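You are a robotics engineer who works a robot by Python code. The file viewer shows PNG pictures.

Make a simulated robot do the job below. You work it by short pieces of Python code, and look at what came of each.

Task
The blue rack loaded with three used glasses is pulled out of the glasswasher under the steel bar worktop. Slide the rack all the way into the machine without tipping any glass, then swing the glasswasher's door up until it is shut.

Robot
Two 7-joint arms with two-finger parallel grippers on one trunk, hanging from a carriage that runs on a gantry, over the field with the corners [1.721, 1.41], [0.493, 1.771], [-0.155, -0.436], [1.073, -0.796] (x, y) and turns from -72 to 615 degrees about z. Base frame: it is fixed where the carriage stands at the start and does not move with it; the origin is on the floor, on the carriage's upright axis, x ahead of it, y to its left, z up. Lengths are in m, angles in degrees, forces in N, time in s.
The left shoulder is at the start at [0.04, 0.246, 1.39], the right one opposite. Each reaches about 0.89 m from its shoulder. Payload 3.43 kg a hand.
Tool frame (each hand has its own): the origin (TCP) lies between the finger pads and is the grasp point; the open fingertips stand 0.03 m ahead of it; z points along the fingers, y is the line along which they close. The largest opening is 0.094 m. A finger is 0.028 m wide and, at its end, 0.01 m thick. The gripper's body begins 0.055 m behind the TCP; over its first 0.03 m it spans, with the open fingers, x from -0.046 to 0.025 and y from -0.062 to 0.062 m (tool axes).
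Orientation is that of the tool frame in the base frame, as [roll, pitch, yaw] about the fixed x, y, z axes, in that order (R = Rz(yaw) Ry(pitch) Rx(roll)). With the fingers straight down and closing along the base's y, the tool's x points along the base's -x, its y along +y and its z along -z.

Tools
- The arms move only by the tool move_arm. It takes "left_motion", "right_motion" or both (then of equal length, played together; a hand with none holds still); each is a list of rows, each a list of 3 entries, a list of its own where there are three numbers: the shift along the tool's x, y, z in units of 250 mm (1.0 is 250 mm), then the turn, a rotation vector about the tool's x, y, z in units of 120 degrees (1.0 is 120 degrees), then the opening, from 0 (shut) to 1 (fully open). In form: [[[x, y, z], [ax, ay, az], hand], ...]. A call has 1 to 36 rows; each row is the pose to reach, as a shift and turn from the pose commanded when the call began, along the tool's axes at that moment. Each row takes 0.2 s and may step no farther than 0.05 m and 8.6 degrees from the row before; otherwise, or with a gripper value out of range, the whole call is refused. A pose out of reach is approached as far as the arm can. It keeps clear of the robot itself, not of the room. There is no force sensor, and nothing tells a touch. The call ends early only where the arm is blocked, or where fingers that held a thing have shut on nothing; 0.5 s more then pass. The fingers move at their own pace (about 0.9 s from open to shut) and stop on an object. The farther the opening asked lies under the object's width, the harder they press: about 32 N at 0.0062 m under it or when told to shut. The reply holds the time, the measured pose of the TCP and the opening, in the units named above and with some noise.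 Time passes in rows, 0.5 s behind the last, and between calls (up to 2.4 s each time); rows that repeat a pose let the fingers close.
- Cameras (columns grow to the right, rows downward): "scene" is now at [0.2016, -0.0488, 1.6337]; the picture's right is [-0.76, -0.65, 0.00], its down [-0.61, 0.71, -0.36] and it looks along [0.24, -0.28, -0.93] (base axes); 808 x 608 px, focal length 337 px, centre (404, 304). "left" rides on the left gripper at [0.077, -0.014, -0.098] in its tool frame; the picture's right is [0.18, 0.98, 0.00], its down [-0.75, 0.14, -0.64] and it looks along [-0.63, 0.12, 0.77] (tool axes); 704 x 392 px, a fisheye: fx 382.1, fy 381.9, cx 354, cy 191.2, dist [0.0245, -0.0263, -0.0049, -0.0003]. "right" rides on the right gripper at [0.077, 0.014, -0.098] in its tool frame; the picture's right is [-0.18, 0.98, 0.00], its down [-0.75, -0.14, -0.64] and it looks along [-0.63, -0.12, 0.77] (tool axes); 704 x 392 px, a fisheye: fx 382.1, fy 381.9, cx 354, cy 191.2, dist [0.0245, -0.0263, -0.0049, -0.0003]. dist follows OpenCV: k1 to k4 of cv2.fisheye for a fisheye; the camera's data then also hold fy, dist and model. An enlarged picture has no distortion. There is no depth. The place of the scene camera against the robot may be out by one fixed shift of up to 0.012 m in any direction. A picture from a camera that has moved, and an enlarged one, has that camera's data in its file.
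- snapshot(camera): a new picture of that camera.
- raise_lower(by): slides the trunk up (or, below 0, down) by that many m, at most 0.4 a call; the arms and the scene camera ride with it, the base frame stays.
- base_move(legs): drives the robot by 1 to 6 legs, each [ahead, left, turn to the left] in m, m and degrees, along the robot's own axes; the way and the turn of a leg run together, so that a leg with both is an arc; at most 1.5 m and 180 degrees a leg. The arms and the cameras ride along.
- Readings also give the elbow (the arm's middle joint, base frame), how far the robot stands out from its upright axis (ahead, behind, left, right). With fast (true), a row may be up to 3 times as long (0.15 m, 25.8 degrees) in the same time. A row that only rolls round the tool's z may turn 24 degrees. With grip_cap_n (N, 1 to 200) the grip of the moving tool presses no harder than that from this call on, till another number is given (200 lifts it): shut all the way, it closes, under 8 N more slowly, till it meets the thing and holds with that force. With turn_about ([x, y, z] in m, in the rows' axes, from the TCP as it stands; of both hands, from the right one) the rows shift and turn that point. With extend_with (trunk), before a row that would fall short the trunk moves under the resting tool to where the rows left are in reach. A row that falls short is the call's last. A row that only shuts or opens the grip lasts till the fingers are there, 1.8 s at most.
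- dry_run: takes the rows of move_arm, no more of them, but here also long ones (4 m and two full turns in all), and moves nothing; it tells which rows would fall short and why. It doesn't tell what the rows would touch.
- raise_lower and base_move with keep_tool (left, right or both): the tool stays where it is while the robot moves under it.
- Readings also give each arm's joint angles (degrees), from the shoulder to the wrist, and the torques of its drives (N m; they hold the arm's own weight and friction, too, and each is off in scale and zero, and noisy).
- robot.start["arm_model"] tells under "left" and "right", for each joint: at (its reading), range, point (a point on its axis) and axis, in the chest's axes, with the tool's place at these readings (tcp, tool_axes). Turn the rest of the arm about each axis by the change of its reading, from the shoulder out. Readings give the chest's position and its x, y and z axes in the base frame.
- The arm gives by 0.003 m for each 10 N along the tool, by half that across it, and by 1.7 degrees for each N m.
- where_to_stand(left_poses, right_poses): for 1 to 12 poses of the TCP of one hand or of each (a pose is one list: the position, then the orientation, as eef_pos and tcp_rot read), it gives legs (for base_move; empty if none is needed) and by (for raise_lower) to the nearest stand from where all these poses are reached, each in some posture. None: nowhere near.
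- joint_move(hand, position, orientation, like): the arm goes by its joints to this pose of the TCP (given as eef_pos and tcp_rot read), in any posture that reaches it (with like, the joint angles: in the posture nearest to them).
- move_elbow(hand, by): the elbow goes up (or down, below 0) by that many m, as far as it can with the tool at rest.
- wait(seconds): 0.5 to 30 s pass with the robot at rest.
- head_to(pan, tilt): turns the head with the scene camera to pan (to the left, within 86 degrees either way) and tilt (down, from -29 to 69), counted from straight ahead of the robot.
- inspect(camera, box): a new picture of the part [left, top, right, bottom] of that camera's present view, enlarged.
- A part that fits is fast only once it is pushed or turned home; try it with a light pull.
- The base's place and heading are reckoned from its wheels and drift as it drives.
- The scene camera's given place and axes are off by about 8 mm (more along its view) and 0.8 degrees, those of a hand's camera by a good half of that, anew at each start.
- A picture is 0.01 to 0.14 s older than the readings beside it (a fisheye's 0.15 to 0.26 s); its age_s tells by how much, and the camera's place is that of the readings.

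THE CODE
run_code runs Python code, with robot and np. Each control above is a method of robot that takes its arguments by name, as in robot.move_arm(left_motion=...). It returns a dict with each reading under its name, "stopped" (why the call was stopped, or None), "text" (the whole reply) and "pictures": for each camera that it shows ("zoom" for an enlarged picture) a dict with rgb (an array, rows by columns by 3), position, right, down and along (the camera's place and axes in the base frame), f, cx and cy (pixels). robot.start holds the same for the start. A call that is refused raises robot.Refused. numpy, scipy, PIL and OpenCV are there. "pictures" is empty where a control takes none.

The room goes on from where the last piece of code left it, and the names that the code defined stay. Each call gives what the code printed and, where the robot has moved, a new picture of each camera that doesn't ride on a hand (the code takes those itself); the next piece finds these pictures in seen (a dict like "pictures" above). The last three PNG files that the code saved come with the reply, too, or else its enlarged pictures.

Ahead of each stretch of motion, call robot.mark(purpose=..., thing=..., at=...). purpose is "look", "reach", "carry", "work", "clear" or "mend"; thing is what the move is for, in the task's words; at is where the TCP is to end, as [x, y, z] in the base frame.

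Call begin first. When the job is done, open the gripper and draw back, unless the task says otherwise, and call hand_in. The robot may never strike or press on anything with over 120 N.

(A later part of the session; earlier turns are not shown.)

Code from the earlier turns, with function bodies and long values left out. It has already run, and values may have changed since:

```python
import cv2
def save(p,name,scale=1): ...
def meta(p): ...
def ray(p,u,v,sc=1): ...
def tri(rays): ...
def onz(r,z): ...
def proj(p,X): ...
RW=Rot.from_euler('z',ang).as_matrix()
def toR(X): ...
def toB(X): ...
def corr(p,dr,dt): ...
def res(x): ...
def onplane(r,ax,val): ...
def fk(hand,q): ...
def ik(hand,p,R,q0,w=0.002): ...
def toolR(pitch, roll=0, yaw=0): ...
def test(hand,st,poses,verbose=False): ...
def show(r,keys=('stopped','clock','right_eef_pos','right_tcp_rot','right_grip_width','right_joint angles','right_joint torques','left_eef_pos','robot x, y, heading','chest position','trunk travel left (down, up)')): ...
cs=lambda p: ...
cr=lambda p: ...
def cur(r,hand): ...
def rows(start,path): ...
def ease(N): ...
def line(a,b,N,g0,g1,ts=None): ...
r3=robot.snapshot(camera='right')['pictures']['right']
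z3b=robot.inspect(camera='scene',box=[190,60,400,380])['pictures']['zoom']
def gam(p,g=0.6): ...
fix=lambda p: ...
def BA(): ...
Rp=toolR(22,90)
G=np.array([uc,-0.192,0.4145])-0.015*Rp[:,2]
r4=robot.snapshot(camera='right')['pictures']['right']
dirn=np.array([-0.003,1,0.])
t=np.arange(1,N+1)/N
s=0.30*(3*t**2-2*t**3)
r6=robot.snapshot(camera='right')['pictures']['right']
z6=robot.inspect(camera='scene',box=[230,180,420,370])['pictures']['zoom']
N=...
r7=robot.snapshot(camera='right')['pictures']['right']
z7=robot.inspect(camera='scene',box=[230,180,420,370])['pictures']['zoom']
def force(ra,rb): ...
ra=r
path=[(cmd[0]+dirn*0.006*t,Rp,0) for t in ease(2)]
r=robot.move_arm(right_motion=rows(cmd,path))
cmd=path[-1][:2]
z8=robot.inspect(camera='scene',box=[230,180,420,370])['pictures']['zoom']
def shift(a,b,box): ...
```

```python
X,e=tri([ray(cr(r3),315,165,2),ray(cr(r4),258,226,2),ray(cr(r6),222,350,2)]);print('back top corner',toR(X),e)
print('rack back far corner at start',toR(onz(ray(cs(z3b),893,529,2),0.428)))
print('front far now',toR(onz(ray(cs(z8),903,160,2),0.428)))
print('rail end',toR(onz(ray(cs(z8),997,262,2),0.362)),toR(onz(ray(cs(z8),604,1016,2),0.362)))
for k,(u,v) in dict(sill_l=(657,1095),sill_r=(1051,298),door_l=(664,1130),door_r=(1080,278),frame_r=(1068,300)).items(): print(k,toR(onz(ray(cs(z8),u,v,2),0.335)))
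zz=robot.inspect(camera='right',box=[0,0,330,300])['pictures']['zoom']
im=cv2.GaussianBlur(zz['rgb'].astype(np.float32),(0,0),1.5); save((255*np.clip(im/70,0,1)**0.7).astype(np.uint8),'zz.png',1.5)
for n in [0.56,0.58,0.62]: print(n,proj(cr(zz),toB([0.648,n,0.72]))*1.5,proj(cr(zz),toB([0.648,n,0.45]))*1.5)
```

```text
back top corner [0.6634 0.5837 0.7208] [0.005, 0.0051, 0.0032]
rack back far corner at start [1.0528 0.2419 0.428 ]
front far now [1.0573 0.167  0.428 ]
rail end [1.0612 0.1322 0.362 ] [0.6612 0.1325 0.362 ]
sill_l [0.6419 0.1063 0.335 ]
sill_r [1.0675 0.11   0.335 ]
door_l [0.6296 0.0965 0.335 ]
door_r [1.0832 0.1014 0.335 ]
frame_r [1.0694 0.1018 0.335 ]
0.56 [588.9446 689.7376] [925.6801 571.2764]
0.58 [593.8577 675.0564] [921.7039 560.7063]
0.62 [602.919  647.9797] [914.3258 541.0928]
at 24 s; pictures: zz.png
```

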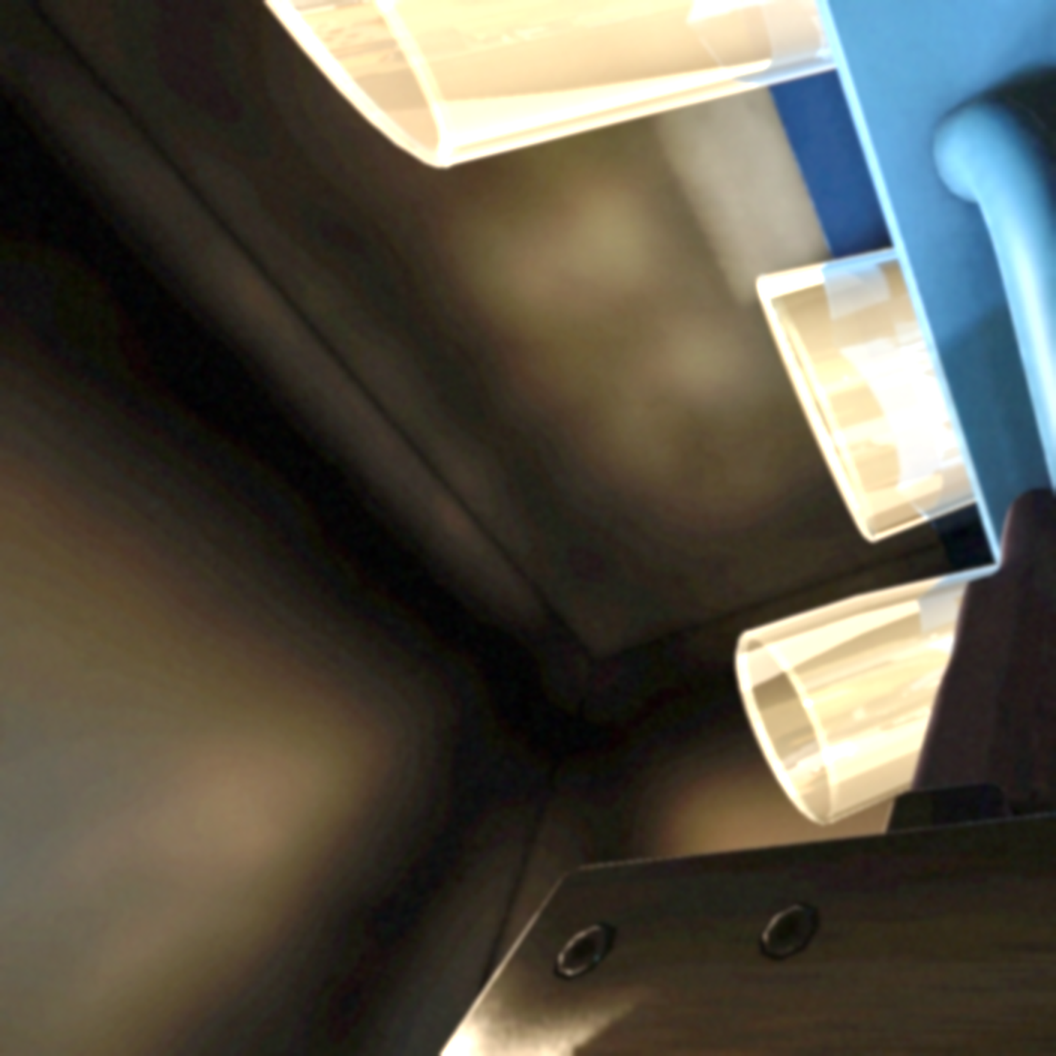

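```python
from scipy.interpolate import PchipInterpolator
p0=cmd[0]-dirn*0.007
path=[(p0,Rp,0),(p0,Rp,0.35)]
W=np.array([[p0[1],p0[2]],[0.06,0.432],[-0.15,0.435],[-0.30,0.425],[-0.37,0.39],[-0.395,0.34],[-0.39,0.29]])
sl=np.r_[0,np.cumsum(np.linalg.norm(np.diff(W,axis=0),axis=1))]; f=PchipInterpolator(sl,W)
N=22;t=np.arange(1,N+1)/N; ss=sl[-1]*(0.25*t+0.75*(3*t**2-2*t**3))
for s_ in ss:
    n_,z_=f(s_); path.append((np.array([0.861,n_,z_]),Rp,0.35 if s_<0.2 else 0))
print(np.array([p[0] for p in path]))
print(robot.dry_run(right_motion=rows(cmd,path+[(np.array([0.861,-0.36,0.28]),Rp,0),(np.array([0.861,-0.32,0.275]),Rp,0)]))['text'])
```

```text
[[ 0.861   0.1231  0.4186]
 [ 0.861   0.1231  0.4186]
 [ 0.861   0.1137  0.4212]
 [ 0.861   0.0992  0.4251]
 [ 0.861   0.0802  0.4296]
 [ 0.861   0.057   0.4321]
 [ 0.861   0.0301  0.4329]
 [ 0.861  -0.0001  0.4336]
 [ 0.861  -0.033   0.4342]
 [ 0.861  -0.068   0.4346]
 [ 0.861  -0.1046  0.4349]
 [ 0.861  -0.1421  0.435 ]
 [ 0.861  -0.1804  0.4346]
 [ 0.861  -0.219   0.4328]
 [ 0.861  -0.2567  0.4299]
 [ 0.861  -0.2922  0.426 ]
 [ 0.861  -0.3261  0.4178]
 [ 0.861  -0.3567  0.4013]
 [ 0.861  -0.377   0.3819]
 [ 0.861  -0.3915  0.3569]
 [ 0.861  -0.395   0.334 ]
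 [ 0.861  -0.3943  0.315 ]
 [ 0.861  -0.3924  0.3   ]
 [ 0.861  -0.39    0.29  ]]
every row is in reach
at 24 s; pictures: scene
```

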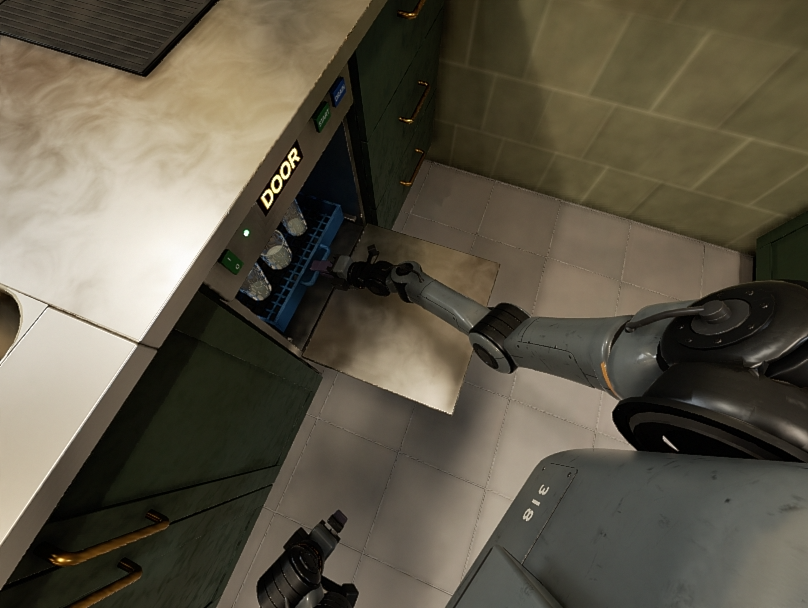

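```python
robot.mark(purpose='clear',thing='blue rack',at=toB(p0).round(3).tolist())
r=robot.move_arm(right_motion=rows(cmd,path[:2]));cmd=path[1][:2];print(cur(r,'right')[0],r['right_grip_width'],r['stopped'])
if r['right_grip_width']>0.026 and not r['stopped']:
    robot.mark(purpose='reach',thing="glasswasher's door",at=toB(path[-1][0]).round(3).tolist())
    r=robot.move_arm(right_motion=rows(cmd,path[2:]));cmd=path[-1][:2];show(r);print(cmd[0])
    r9=robot.snapshot(camera='right')['pictures']['right'];save(gam(r9),'r9.png',2)
    z9=robot.inspect(camera='scene',box=[230,180,420,370])['pictures']['zoom'];save(gam(z9),'z9.png',1.5)
    print('rack',shift(z7,z9,(410,55,475,120)),'rail',shift(z7,z9,(475,95,540,160)))
```

```text
[0.8608 0.123  0.4171] 0.0327 None
stopped None
clock 29.5
right_eef_pos [0.716, -0.6158, 0.2871]
right_tcp_rot [-111.8, 0.5, -16.3]
right_grip_width 0.0
right_joint angles [-24.5, 20.3, 9.2, 38.2, -43.8, 51.5, -111.3]
right_joint torques [-2.96, 7.95, 1.63, 2.02, -0.4, 0.92, -0.12]
left_eef_pos [0.2507, -0.2239, 0.4512]
robot x, y, heading [0.307, -0.5262, 54.0]
chest position [0.305, -0.5232, 0.9896]
trunk travel left (down, up) [-0.143, 0.638]
R room [ 0.8605 -0.3891  0.2871] L room [ 0.3036 -0.1442  0.4512] chest room [ 0.44   -0.4161  0.9896] elbow room [ 0.7694 -0.5961  0.6881]
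[ 0.861 -0.39   0.29 ]
rack ((2.179950374497878, 0.31980056765458187), 0.9488362890702707) rail ((1.3707195918585384, 0.06481081355320129), 0.8516807390583886)
at 29 s; pictures: scene, r9.png, z9.png
```

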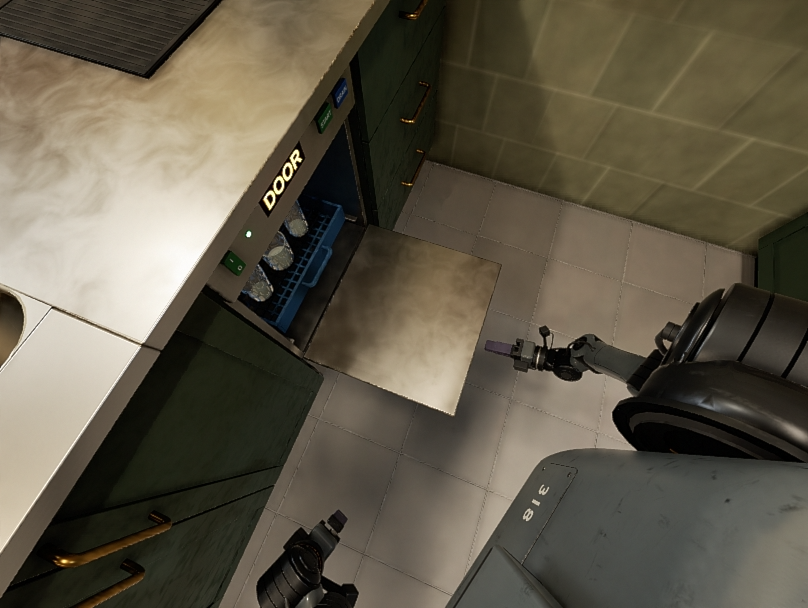

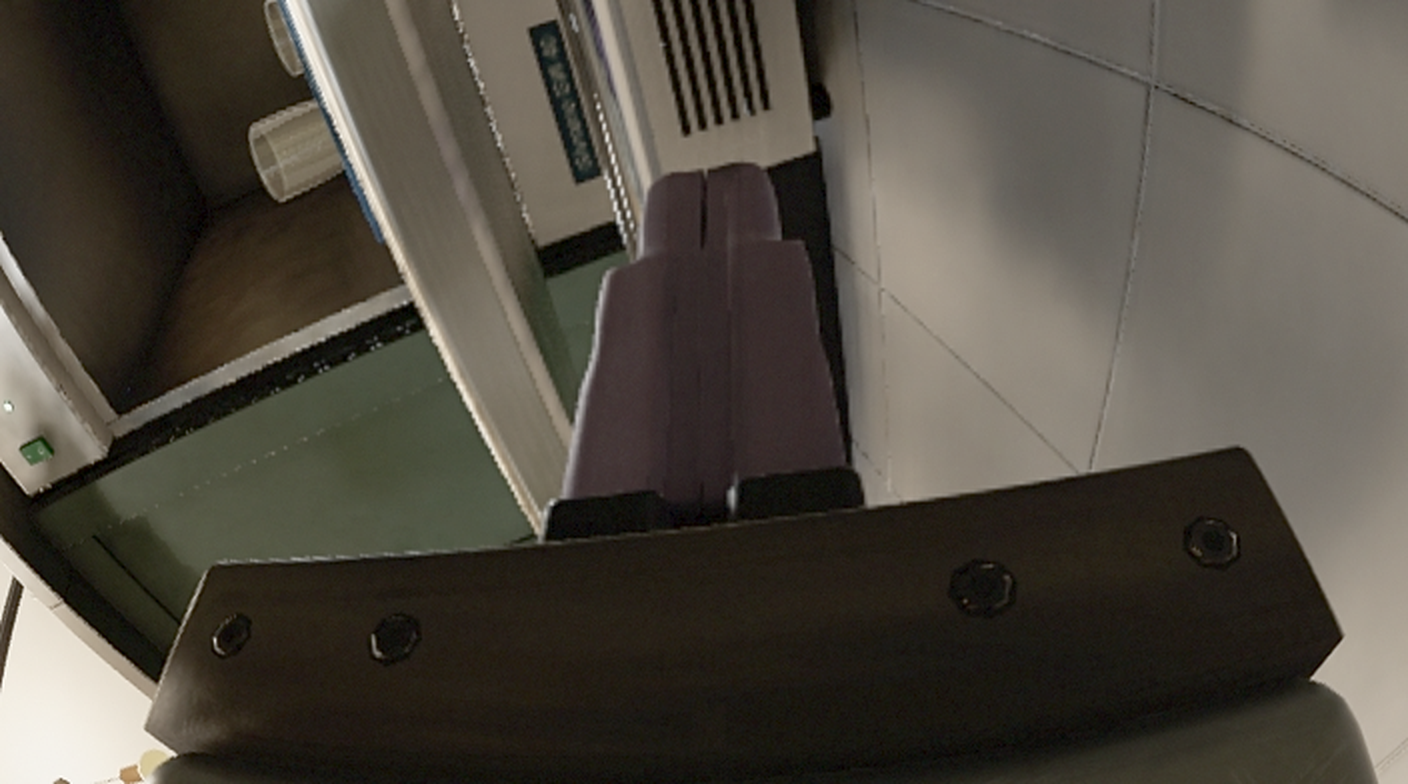

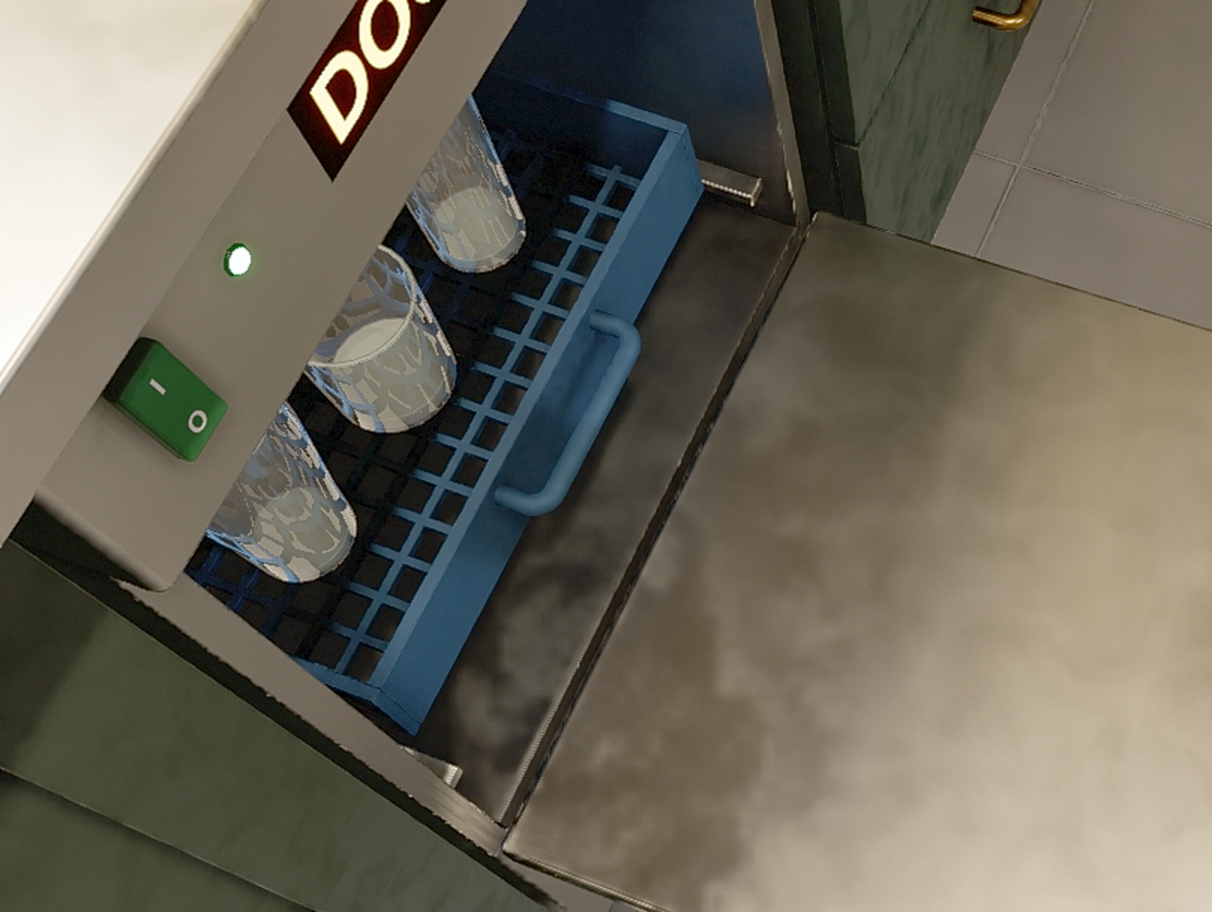

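```python
za=robot.inspect(camera='right',box=[130,0,400,270])['pictures']['zoom'];save(gam(za,0.75),'za.png',2)
zb=robot.inspect(camera='right',box=[40,0,480,30])['pictures']['zoom'];save(gam(zb,0.75),'zb.png',2)
zc=robot.inspect(camera='left',box=[0,0,20,260])['pictures']['zoom'];save(gam(zc,0.75),'zc.png',2)
print(meta(zb),meta(zc))
```

```text
{'position': array([ 0.762 , -0.7288,  0.3113]), 'right': array([-0.2858, -0.2965, -0.9113]), 'down': array([-0.8738, -0.3098,  0.3748]), 'along': array([-0.3934,  0.9034, -0.1705]), 'f': 437.2, 'cx': 540.6, 'cy': 616.5, 'age_s': 0.217} {'position': array([ 0.2177, -0.2951,  0.5475]), 'right': array([-0.9056,  0.4242,  0.0003]), 'down': array([0.3253, 0.6939, 0.6424]), 'along': array([ 0.2722,  0.5818, -0.7664]), 'f': 623.3, 'cx': 1227.5, 'cy': 538.7, 'age_s': 0.214}
at 29 s; pictures: za.png, zb.png, zc.png
```

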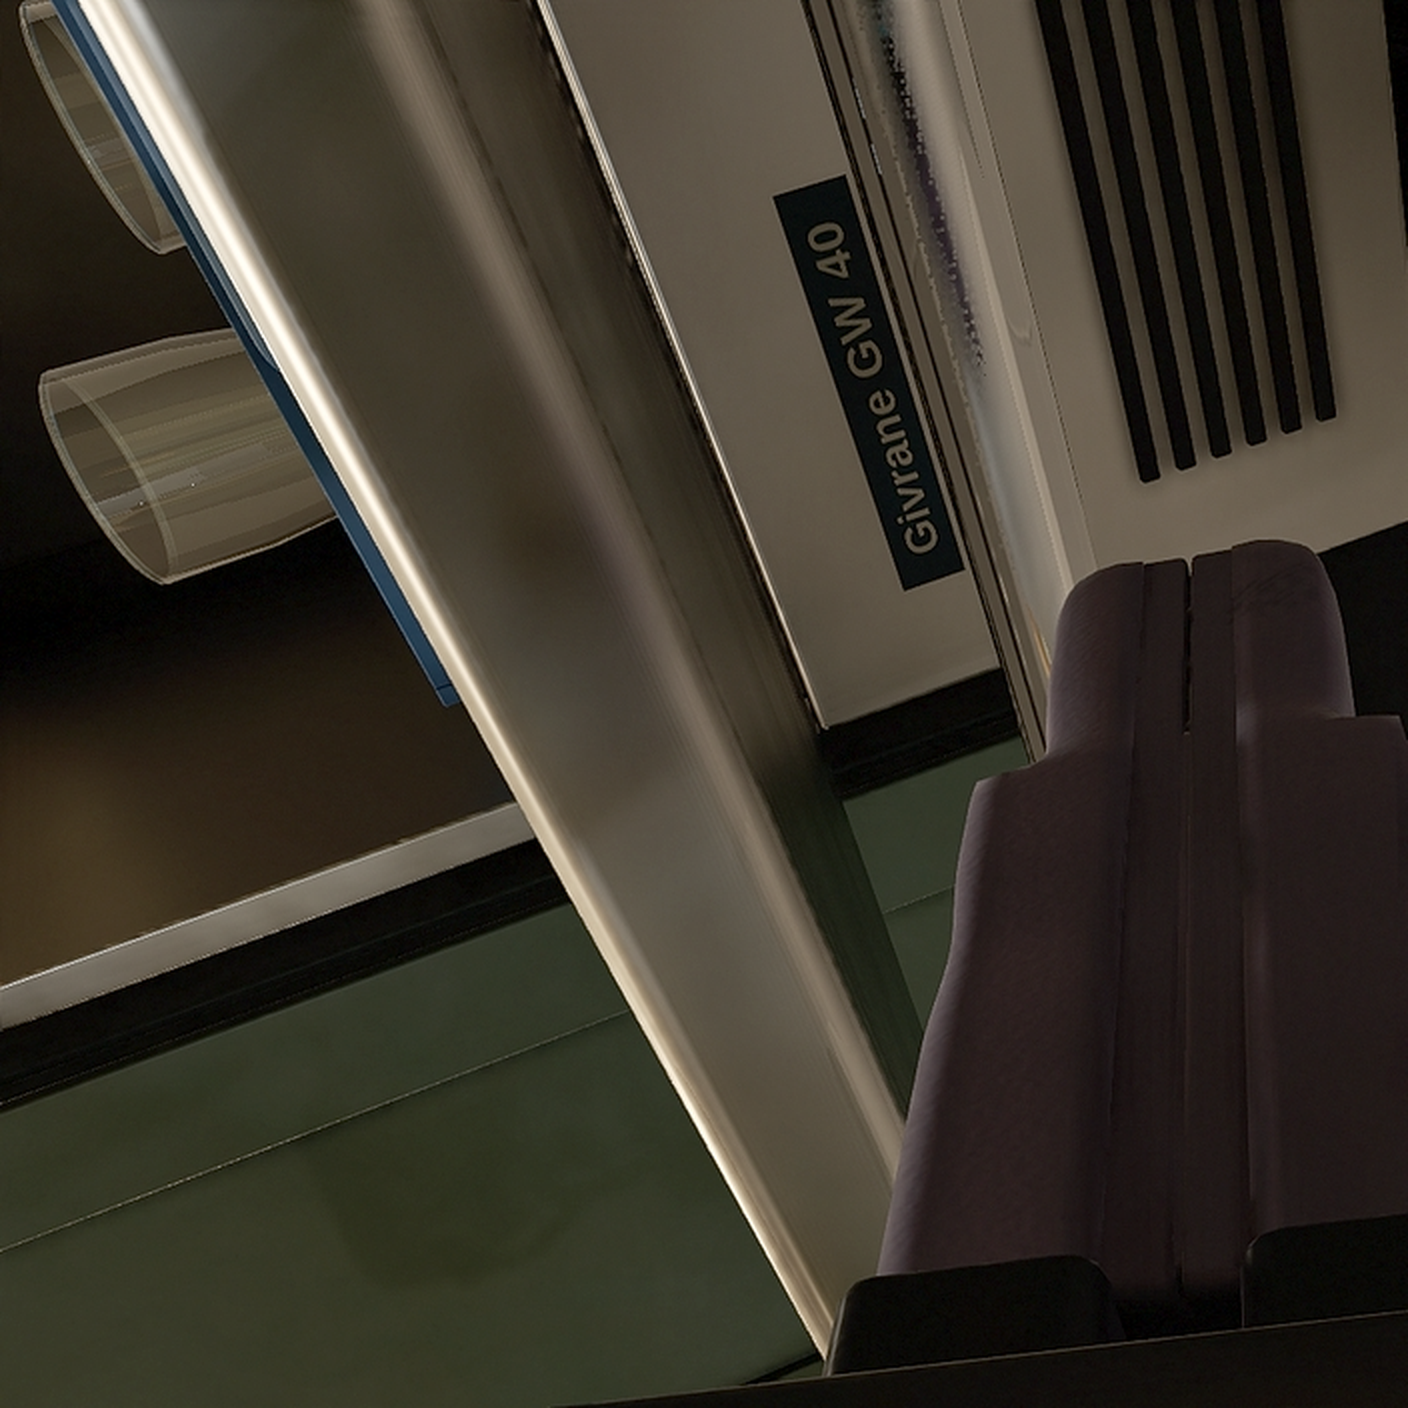

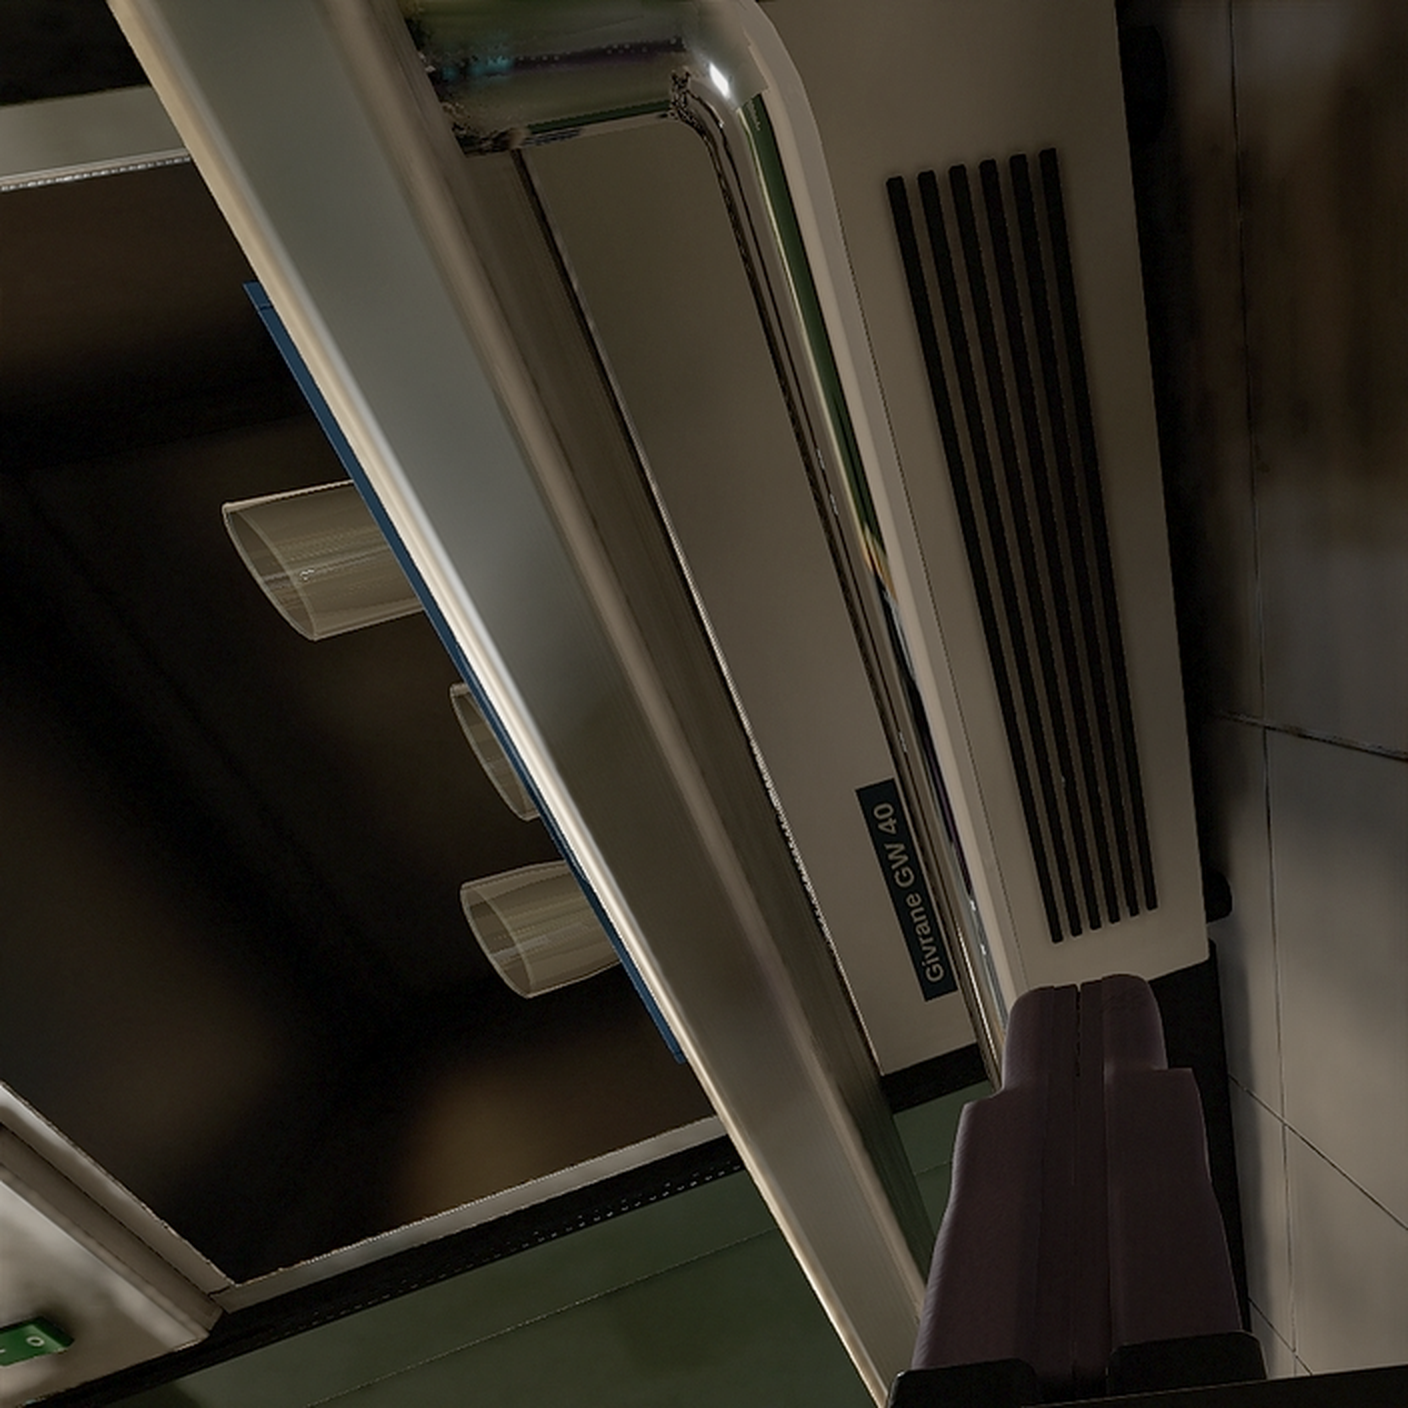

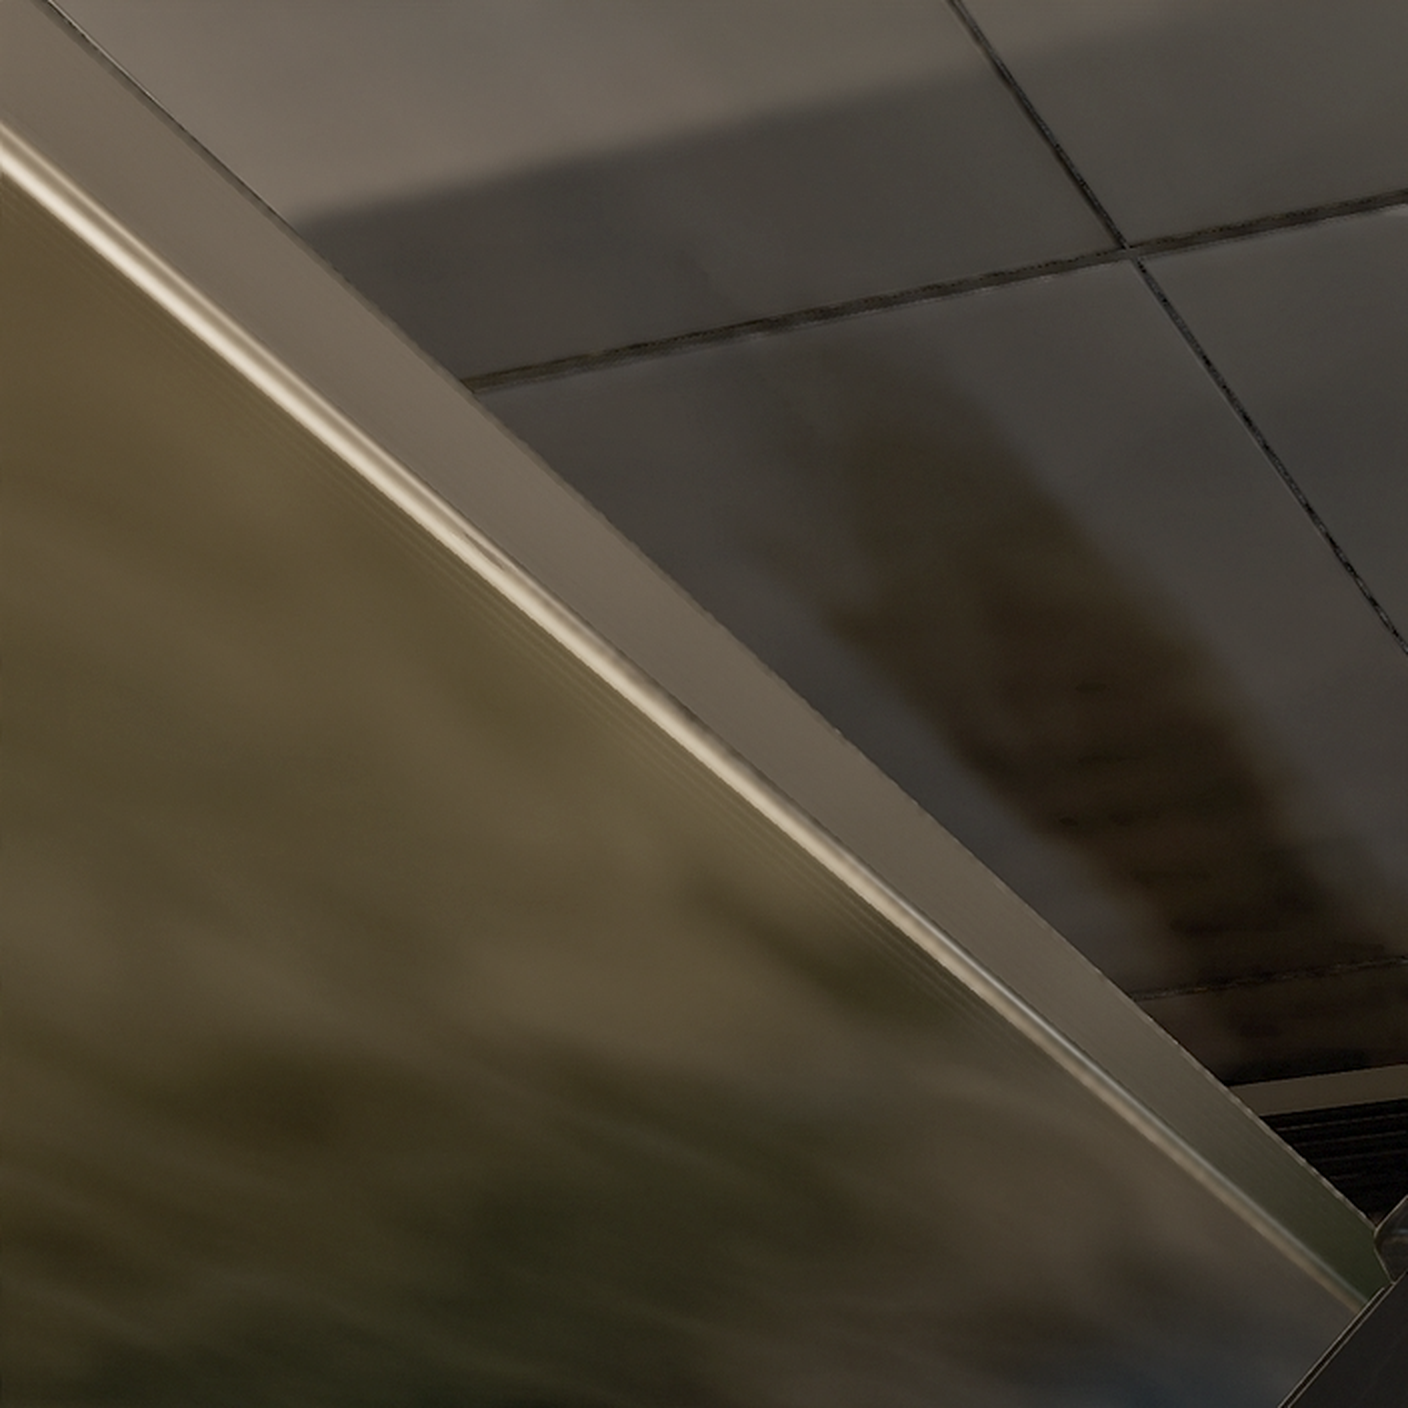

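```python
def slope(p,u,v):
    o,d=ray(cr(p),u,v,2);o=toR(o);d=toR(d);return o,d[2]/d[1],d[0]/d[1]
for k,l in dict(top=[(108,0),(420,580),(690,1060),(885,1405)],bot=[(400,0),(470,220),(700,770),(925,1290)],far=[(512,155),(880,1075)],bar_top=[(720,190),(893,780),(990,1090)],bar_bot=[(835,200),(965,750),(1020,980)],post=[(468,153),(660,118),(425,60),(740,0)],tip=[(1080,983),(1022,995),(1148,980),(1003,1090),(962,1105),(1196,1070),(918,1372)]).items():
    for u,v in l:
        o,s_,su=slope(zb,u,v);print(k,round(s_,4),round(su,3),'z at n=-.328',round(o[2]+s_*(-0.328-o[1]),4),'at -.29',round(o[2]+s_*(-0.29-o[1]),4),'at .1',round(o[2]+s_*(0.1-o[1]),4))
print(o)
p9,R9=cur(r,'right')
for k,(u,v) in dict(mid=(1080,983),up=(1022,995),lo=(1148,980),stepin=(1003,1090),stepout=(962,1105),stepout2=(1196,1070),root=(918,1372)).items():
    o,d=ray(cr(zb),u,v,2);o=R9.T@(toR(o)-p9);d=R9.T@toR(d);print(k,o+d*(0.0136-o[0])/d[0])
zd_=robot.inspect(camera='scene',box=[430,250,600,425])['pictures']['zoom'];save(gam(zd_,0.8),'zd.png',2)
```

```text
top 0.1698 0.312 z at n=-.328 0.3372 at -.29 0.3436 at .1 0.4099
top 0.174 0.033 z at n=-.328 0.3378 at -.29 0.3444 at .1 0.4122
top 0.1692 -0.409 z at n=-.328 0.3371 at -.29 0.3435 at .1 0.4095
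top 0.161 -1.046 z at n=-.328 0.3359 at -.29 0.342 at .1 0.4048
bot 0.0132 0.298 z at n=-.328 0.3137 at -.29 0.3142 at .1 0.3194
bot 0.027 0.207 z at n=-.328 0.3158 at -.29 0.3168 at .1 0.3274
bot 0.032 -0.144 z at n=-.328 0.3165 at -.29 0.3177 at .1 0.3302
bot 0.0318 -0.854 z at n=-.328 0.3165 at -.29 0.3177 at .1 0.3301
far -0.0161 0.232 z at n=-.328 0.3093 at -.29 0.3087 at .1 0.3024
far -0.0214 -0.505 z at n=-.328 0.3085 at -.29 0.3077 at .1 0.2994
bar_top -0.1467 0.2 z at n=-.328 0.2897 at -.29 0.2842 at .1 0.2269
bar_top -0.1428 -0.2 z at n=-.328 0.2903 at -.29 0.2849 at .1 0.2292
bar_top -0.1468 -0.578 z at n=-.328 0.2897 at -.29 0.2842 at .1 0.2269
bar_bot -0.2288 0.186 z at n=-.328 0.2774 at -.29 0.2688 at .1 0.1795
bar_bot -0.2239 -0.193 z at n=-.328 0.2782 at -.29 0.2697 at .1 0.1823
bar_bot -0.2214 -0.449 z at n=-.328 0.2786 at -.29 0.2701 at .1 0.1838
post 0.0107 0.235 z at n=-.328 0.3133 at -.29 0.3137 at .1 0.3179
post -0.1208 0.237 z at n=-.328 0.2936 at -.29 0.289 at .1 0.2419
post 0.0133 0.275 z at n=-.328 0.3137 at -.29 0.3142 at .1 0.3194
post -0.1975 0.28 z at n=-.328 0.2821 at -.29 0.2746 at .1 0.1976
tip -0.2957 -0.479 z at n=-.328 0.2674 at -.29 0.2562 at .1 0.1409
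tip -0.2192 -0.468 z at n=-.328 0.2789 at -.29 0.2705 at .1 0.185
tip -0.3866 -0.507 z at n=-.328 0.2538 at -.29 0.2391 at .1 0.0883
tip -0.1633 -0.584 z at n=-.328 0.2873 at -.29 0.2811 at .1 0.2174
tip -0.1058 -0.584 z at n=-.328 0.2959 at -.29 0.2919 at .1 0.2506
tip -0.4387 -0.663 z at n=-.328 0.246 at -.29 0.2293 at .1 0.0582
tip 0.0923 -1.007 z at n=-.328 0.3256 at -.29 0.3291 at .1 0.3651
[ 0.9291 -0.4778  0.3117]
mid [ 0.0136 -0.0012  0.0279]
up [ 0.0136 -0.0098  0.0272]
lo [0.0136 0.0086 0.0252]
stepin [ 0.0136 -0.0107  0.0014]
stepout [ 0.0136 -0.0157 -0.0006]
stepout2 [ 0.0136  0.013  -0.0009]
root [ 0.0136 -0.0149 -0.043 ]
at 29 s; pictures: zd.png
```

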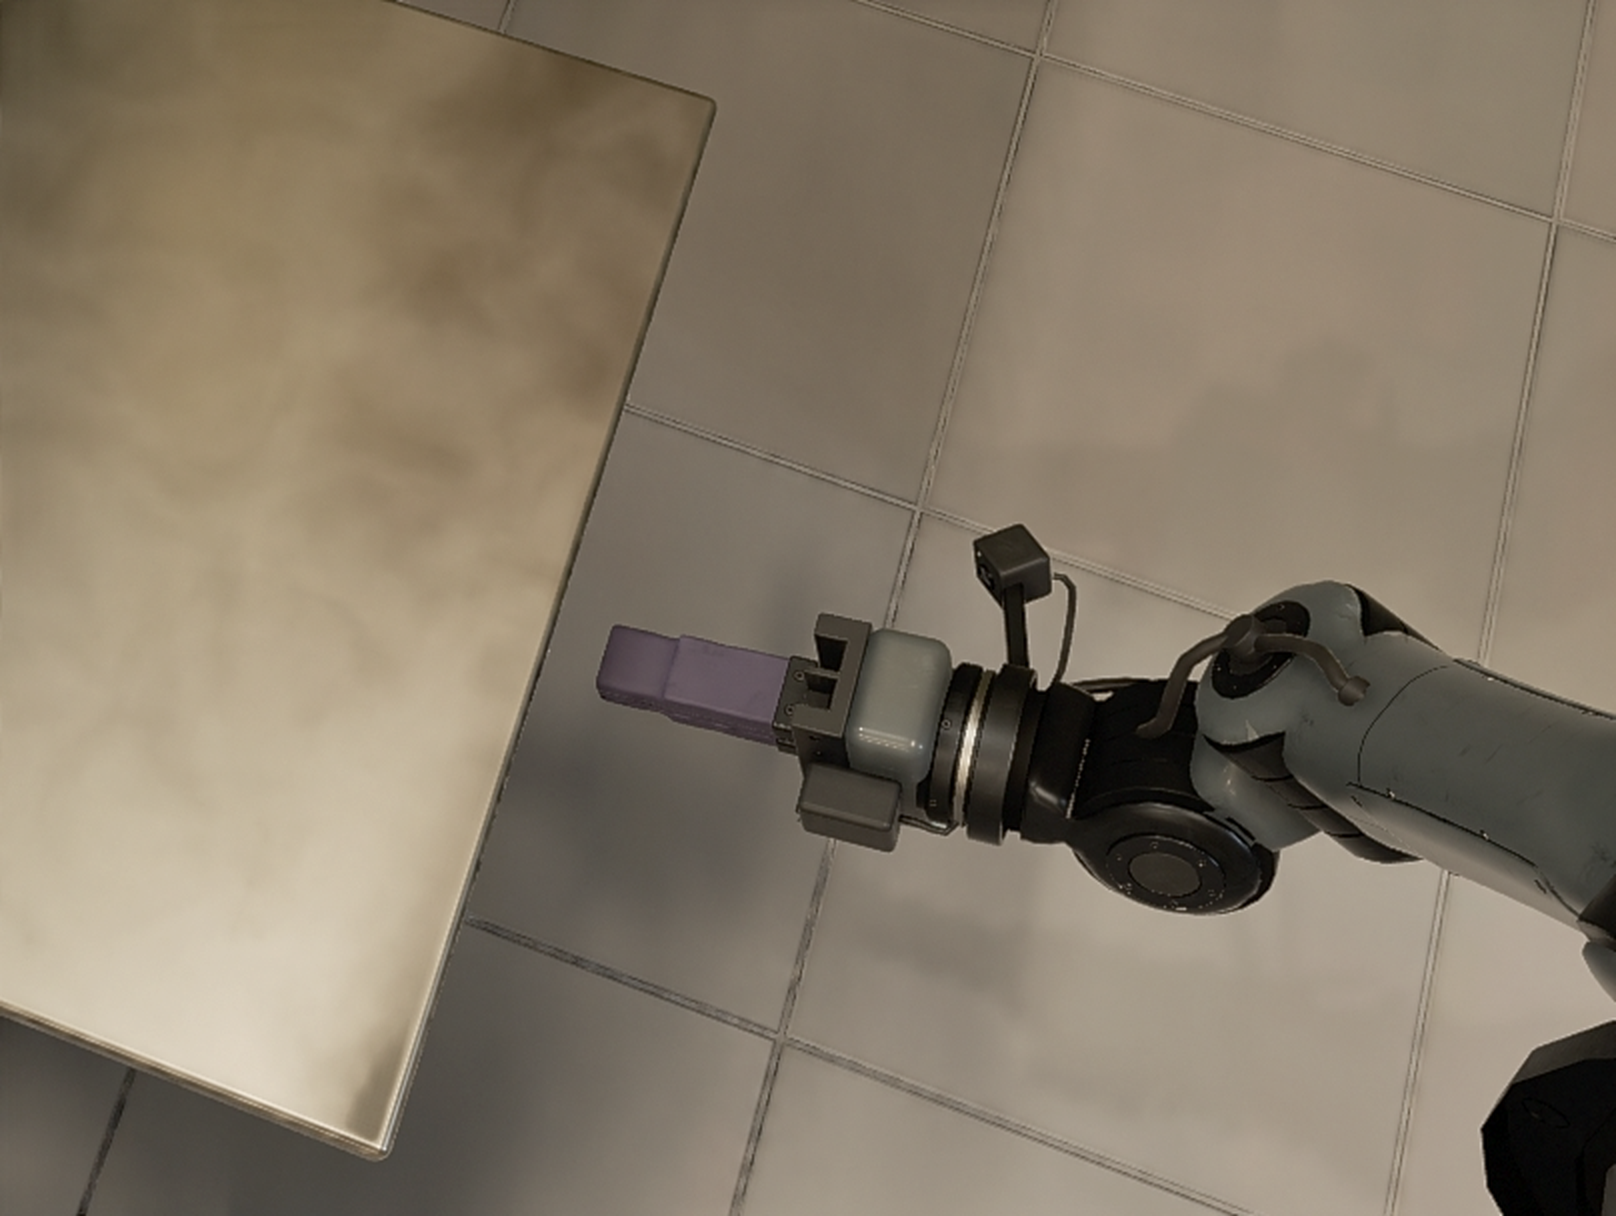

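```python
g=(np.array([0.895,-0.347,0.292]),Rp)
path=line(cmd,g,4,0,0)
robot.mark(purpose='reach',thing="glasswasher's door",at=toB(g[0]).round(3).tolist())
r=robot.move_arm(right_motion=rows(cmd,path));cmd=g;show(r)
ze=robot.inspect(camera='right',box=[40,0,480,30])['pictures']['zoom'];save(gam(ze,0.75),'ze.png',2)
zf=robot.inspect(camera='scene',box=[430,250,600,425])['pictures']['zoom'];save(gam(zf,0.8),'zf.png',1.5)
```

```text
stopped None
clock 30.7
right_eef_pos [0.7604, -0.583, 0.2906]
right_tcp_rot [-111.9, 0.5, -16.4]
right_grip_width 0.0
right_joint angles [-19.2, 21.5, 11.3, 36.6, -46.0, 46.9, -110.7]
right_joint torques [-0.59, 9.08, 1.19, 2.09, -0.42, 1.08, -0.15]
left_eef_pos [0.2507, -0.2237, 0.4513]
robot x, y, heading [0.307, -0.5262, 54.0]
chest position [0.305, -0.5231, 0.9892]
trunk travel left (down, up) [-0.143, 0.638]
R room [ 0.8938 -0.3452  0.2906] L room [ 0.3036 -0.144   0.4513] chest room [ 0.44   -0.416   0.9892] elbow room [ 0.7871 -0.572   0.6832]
at 31 s; pictures: scene, ze.png, zf.png
```

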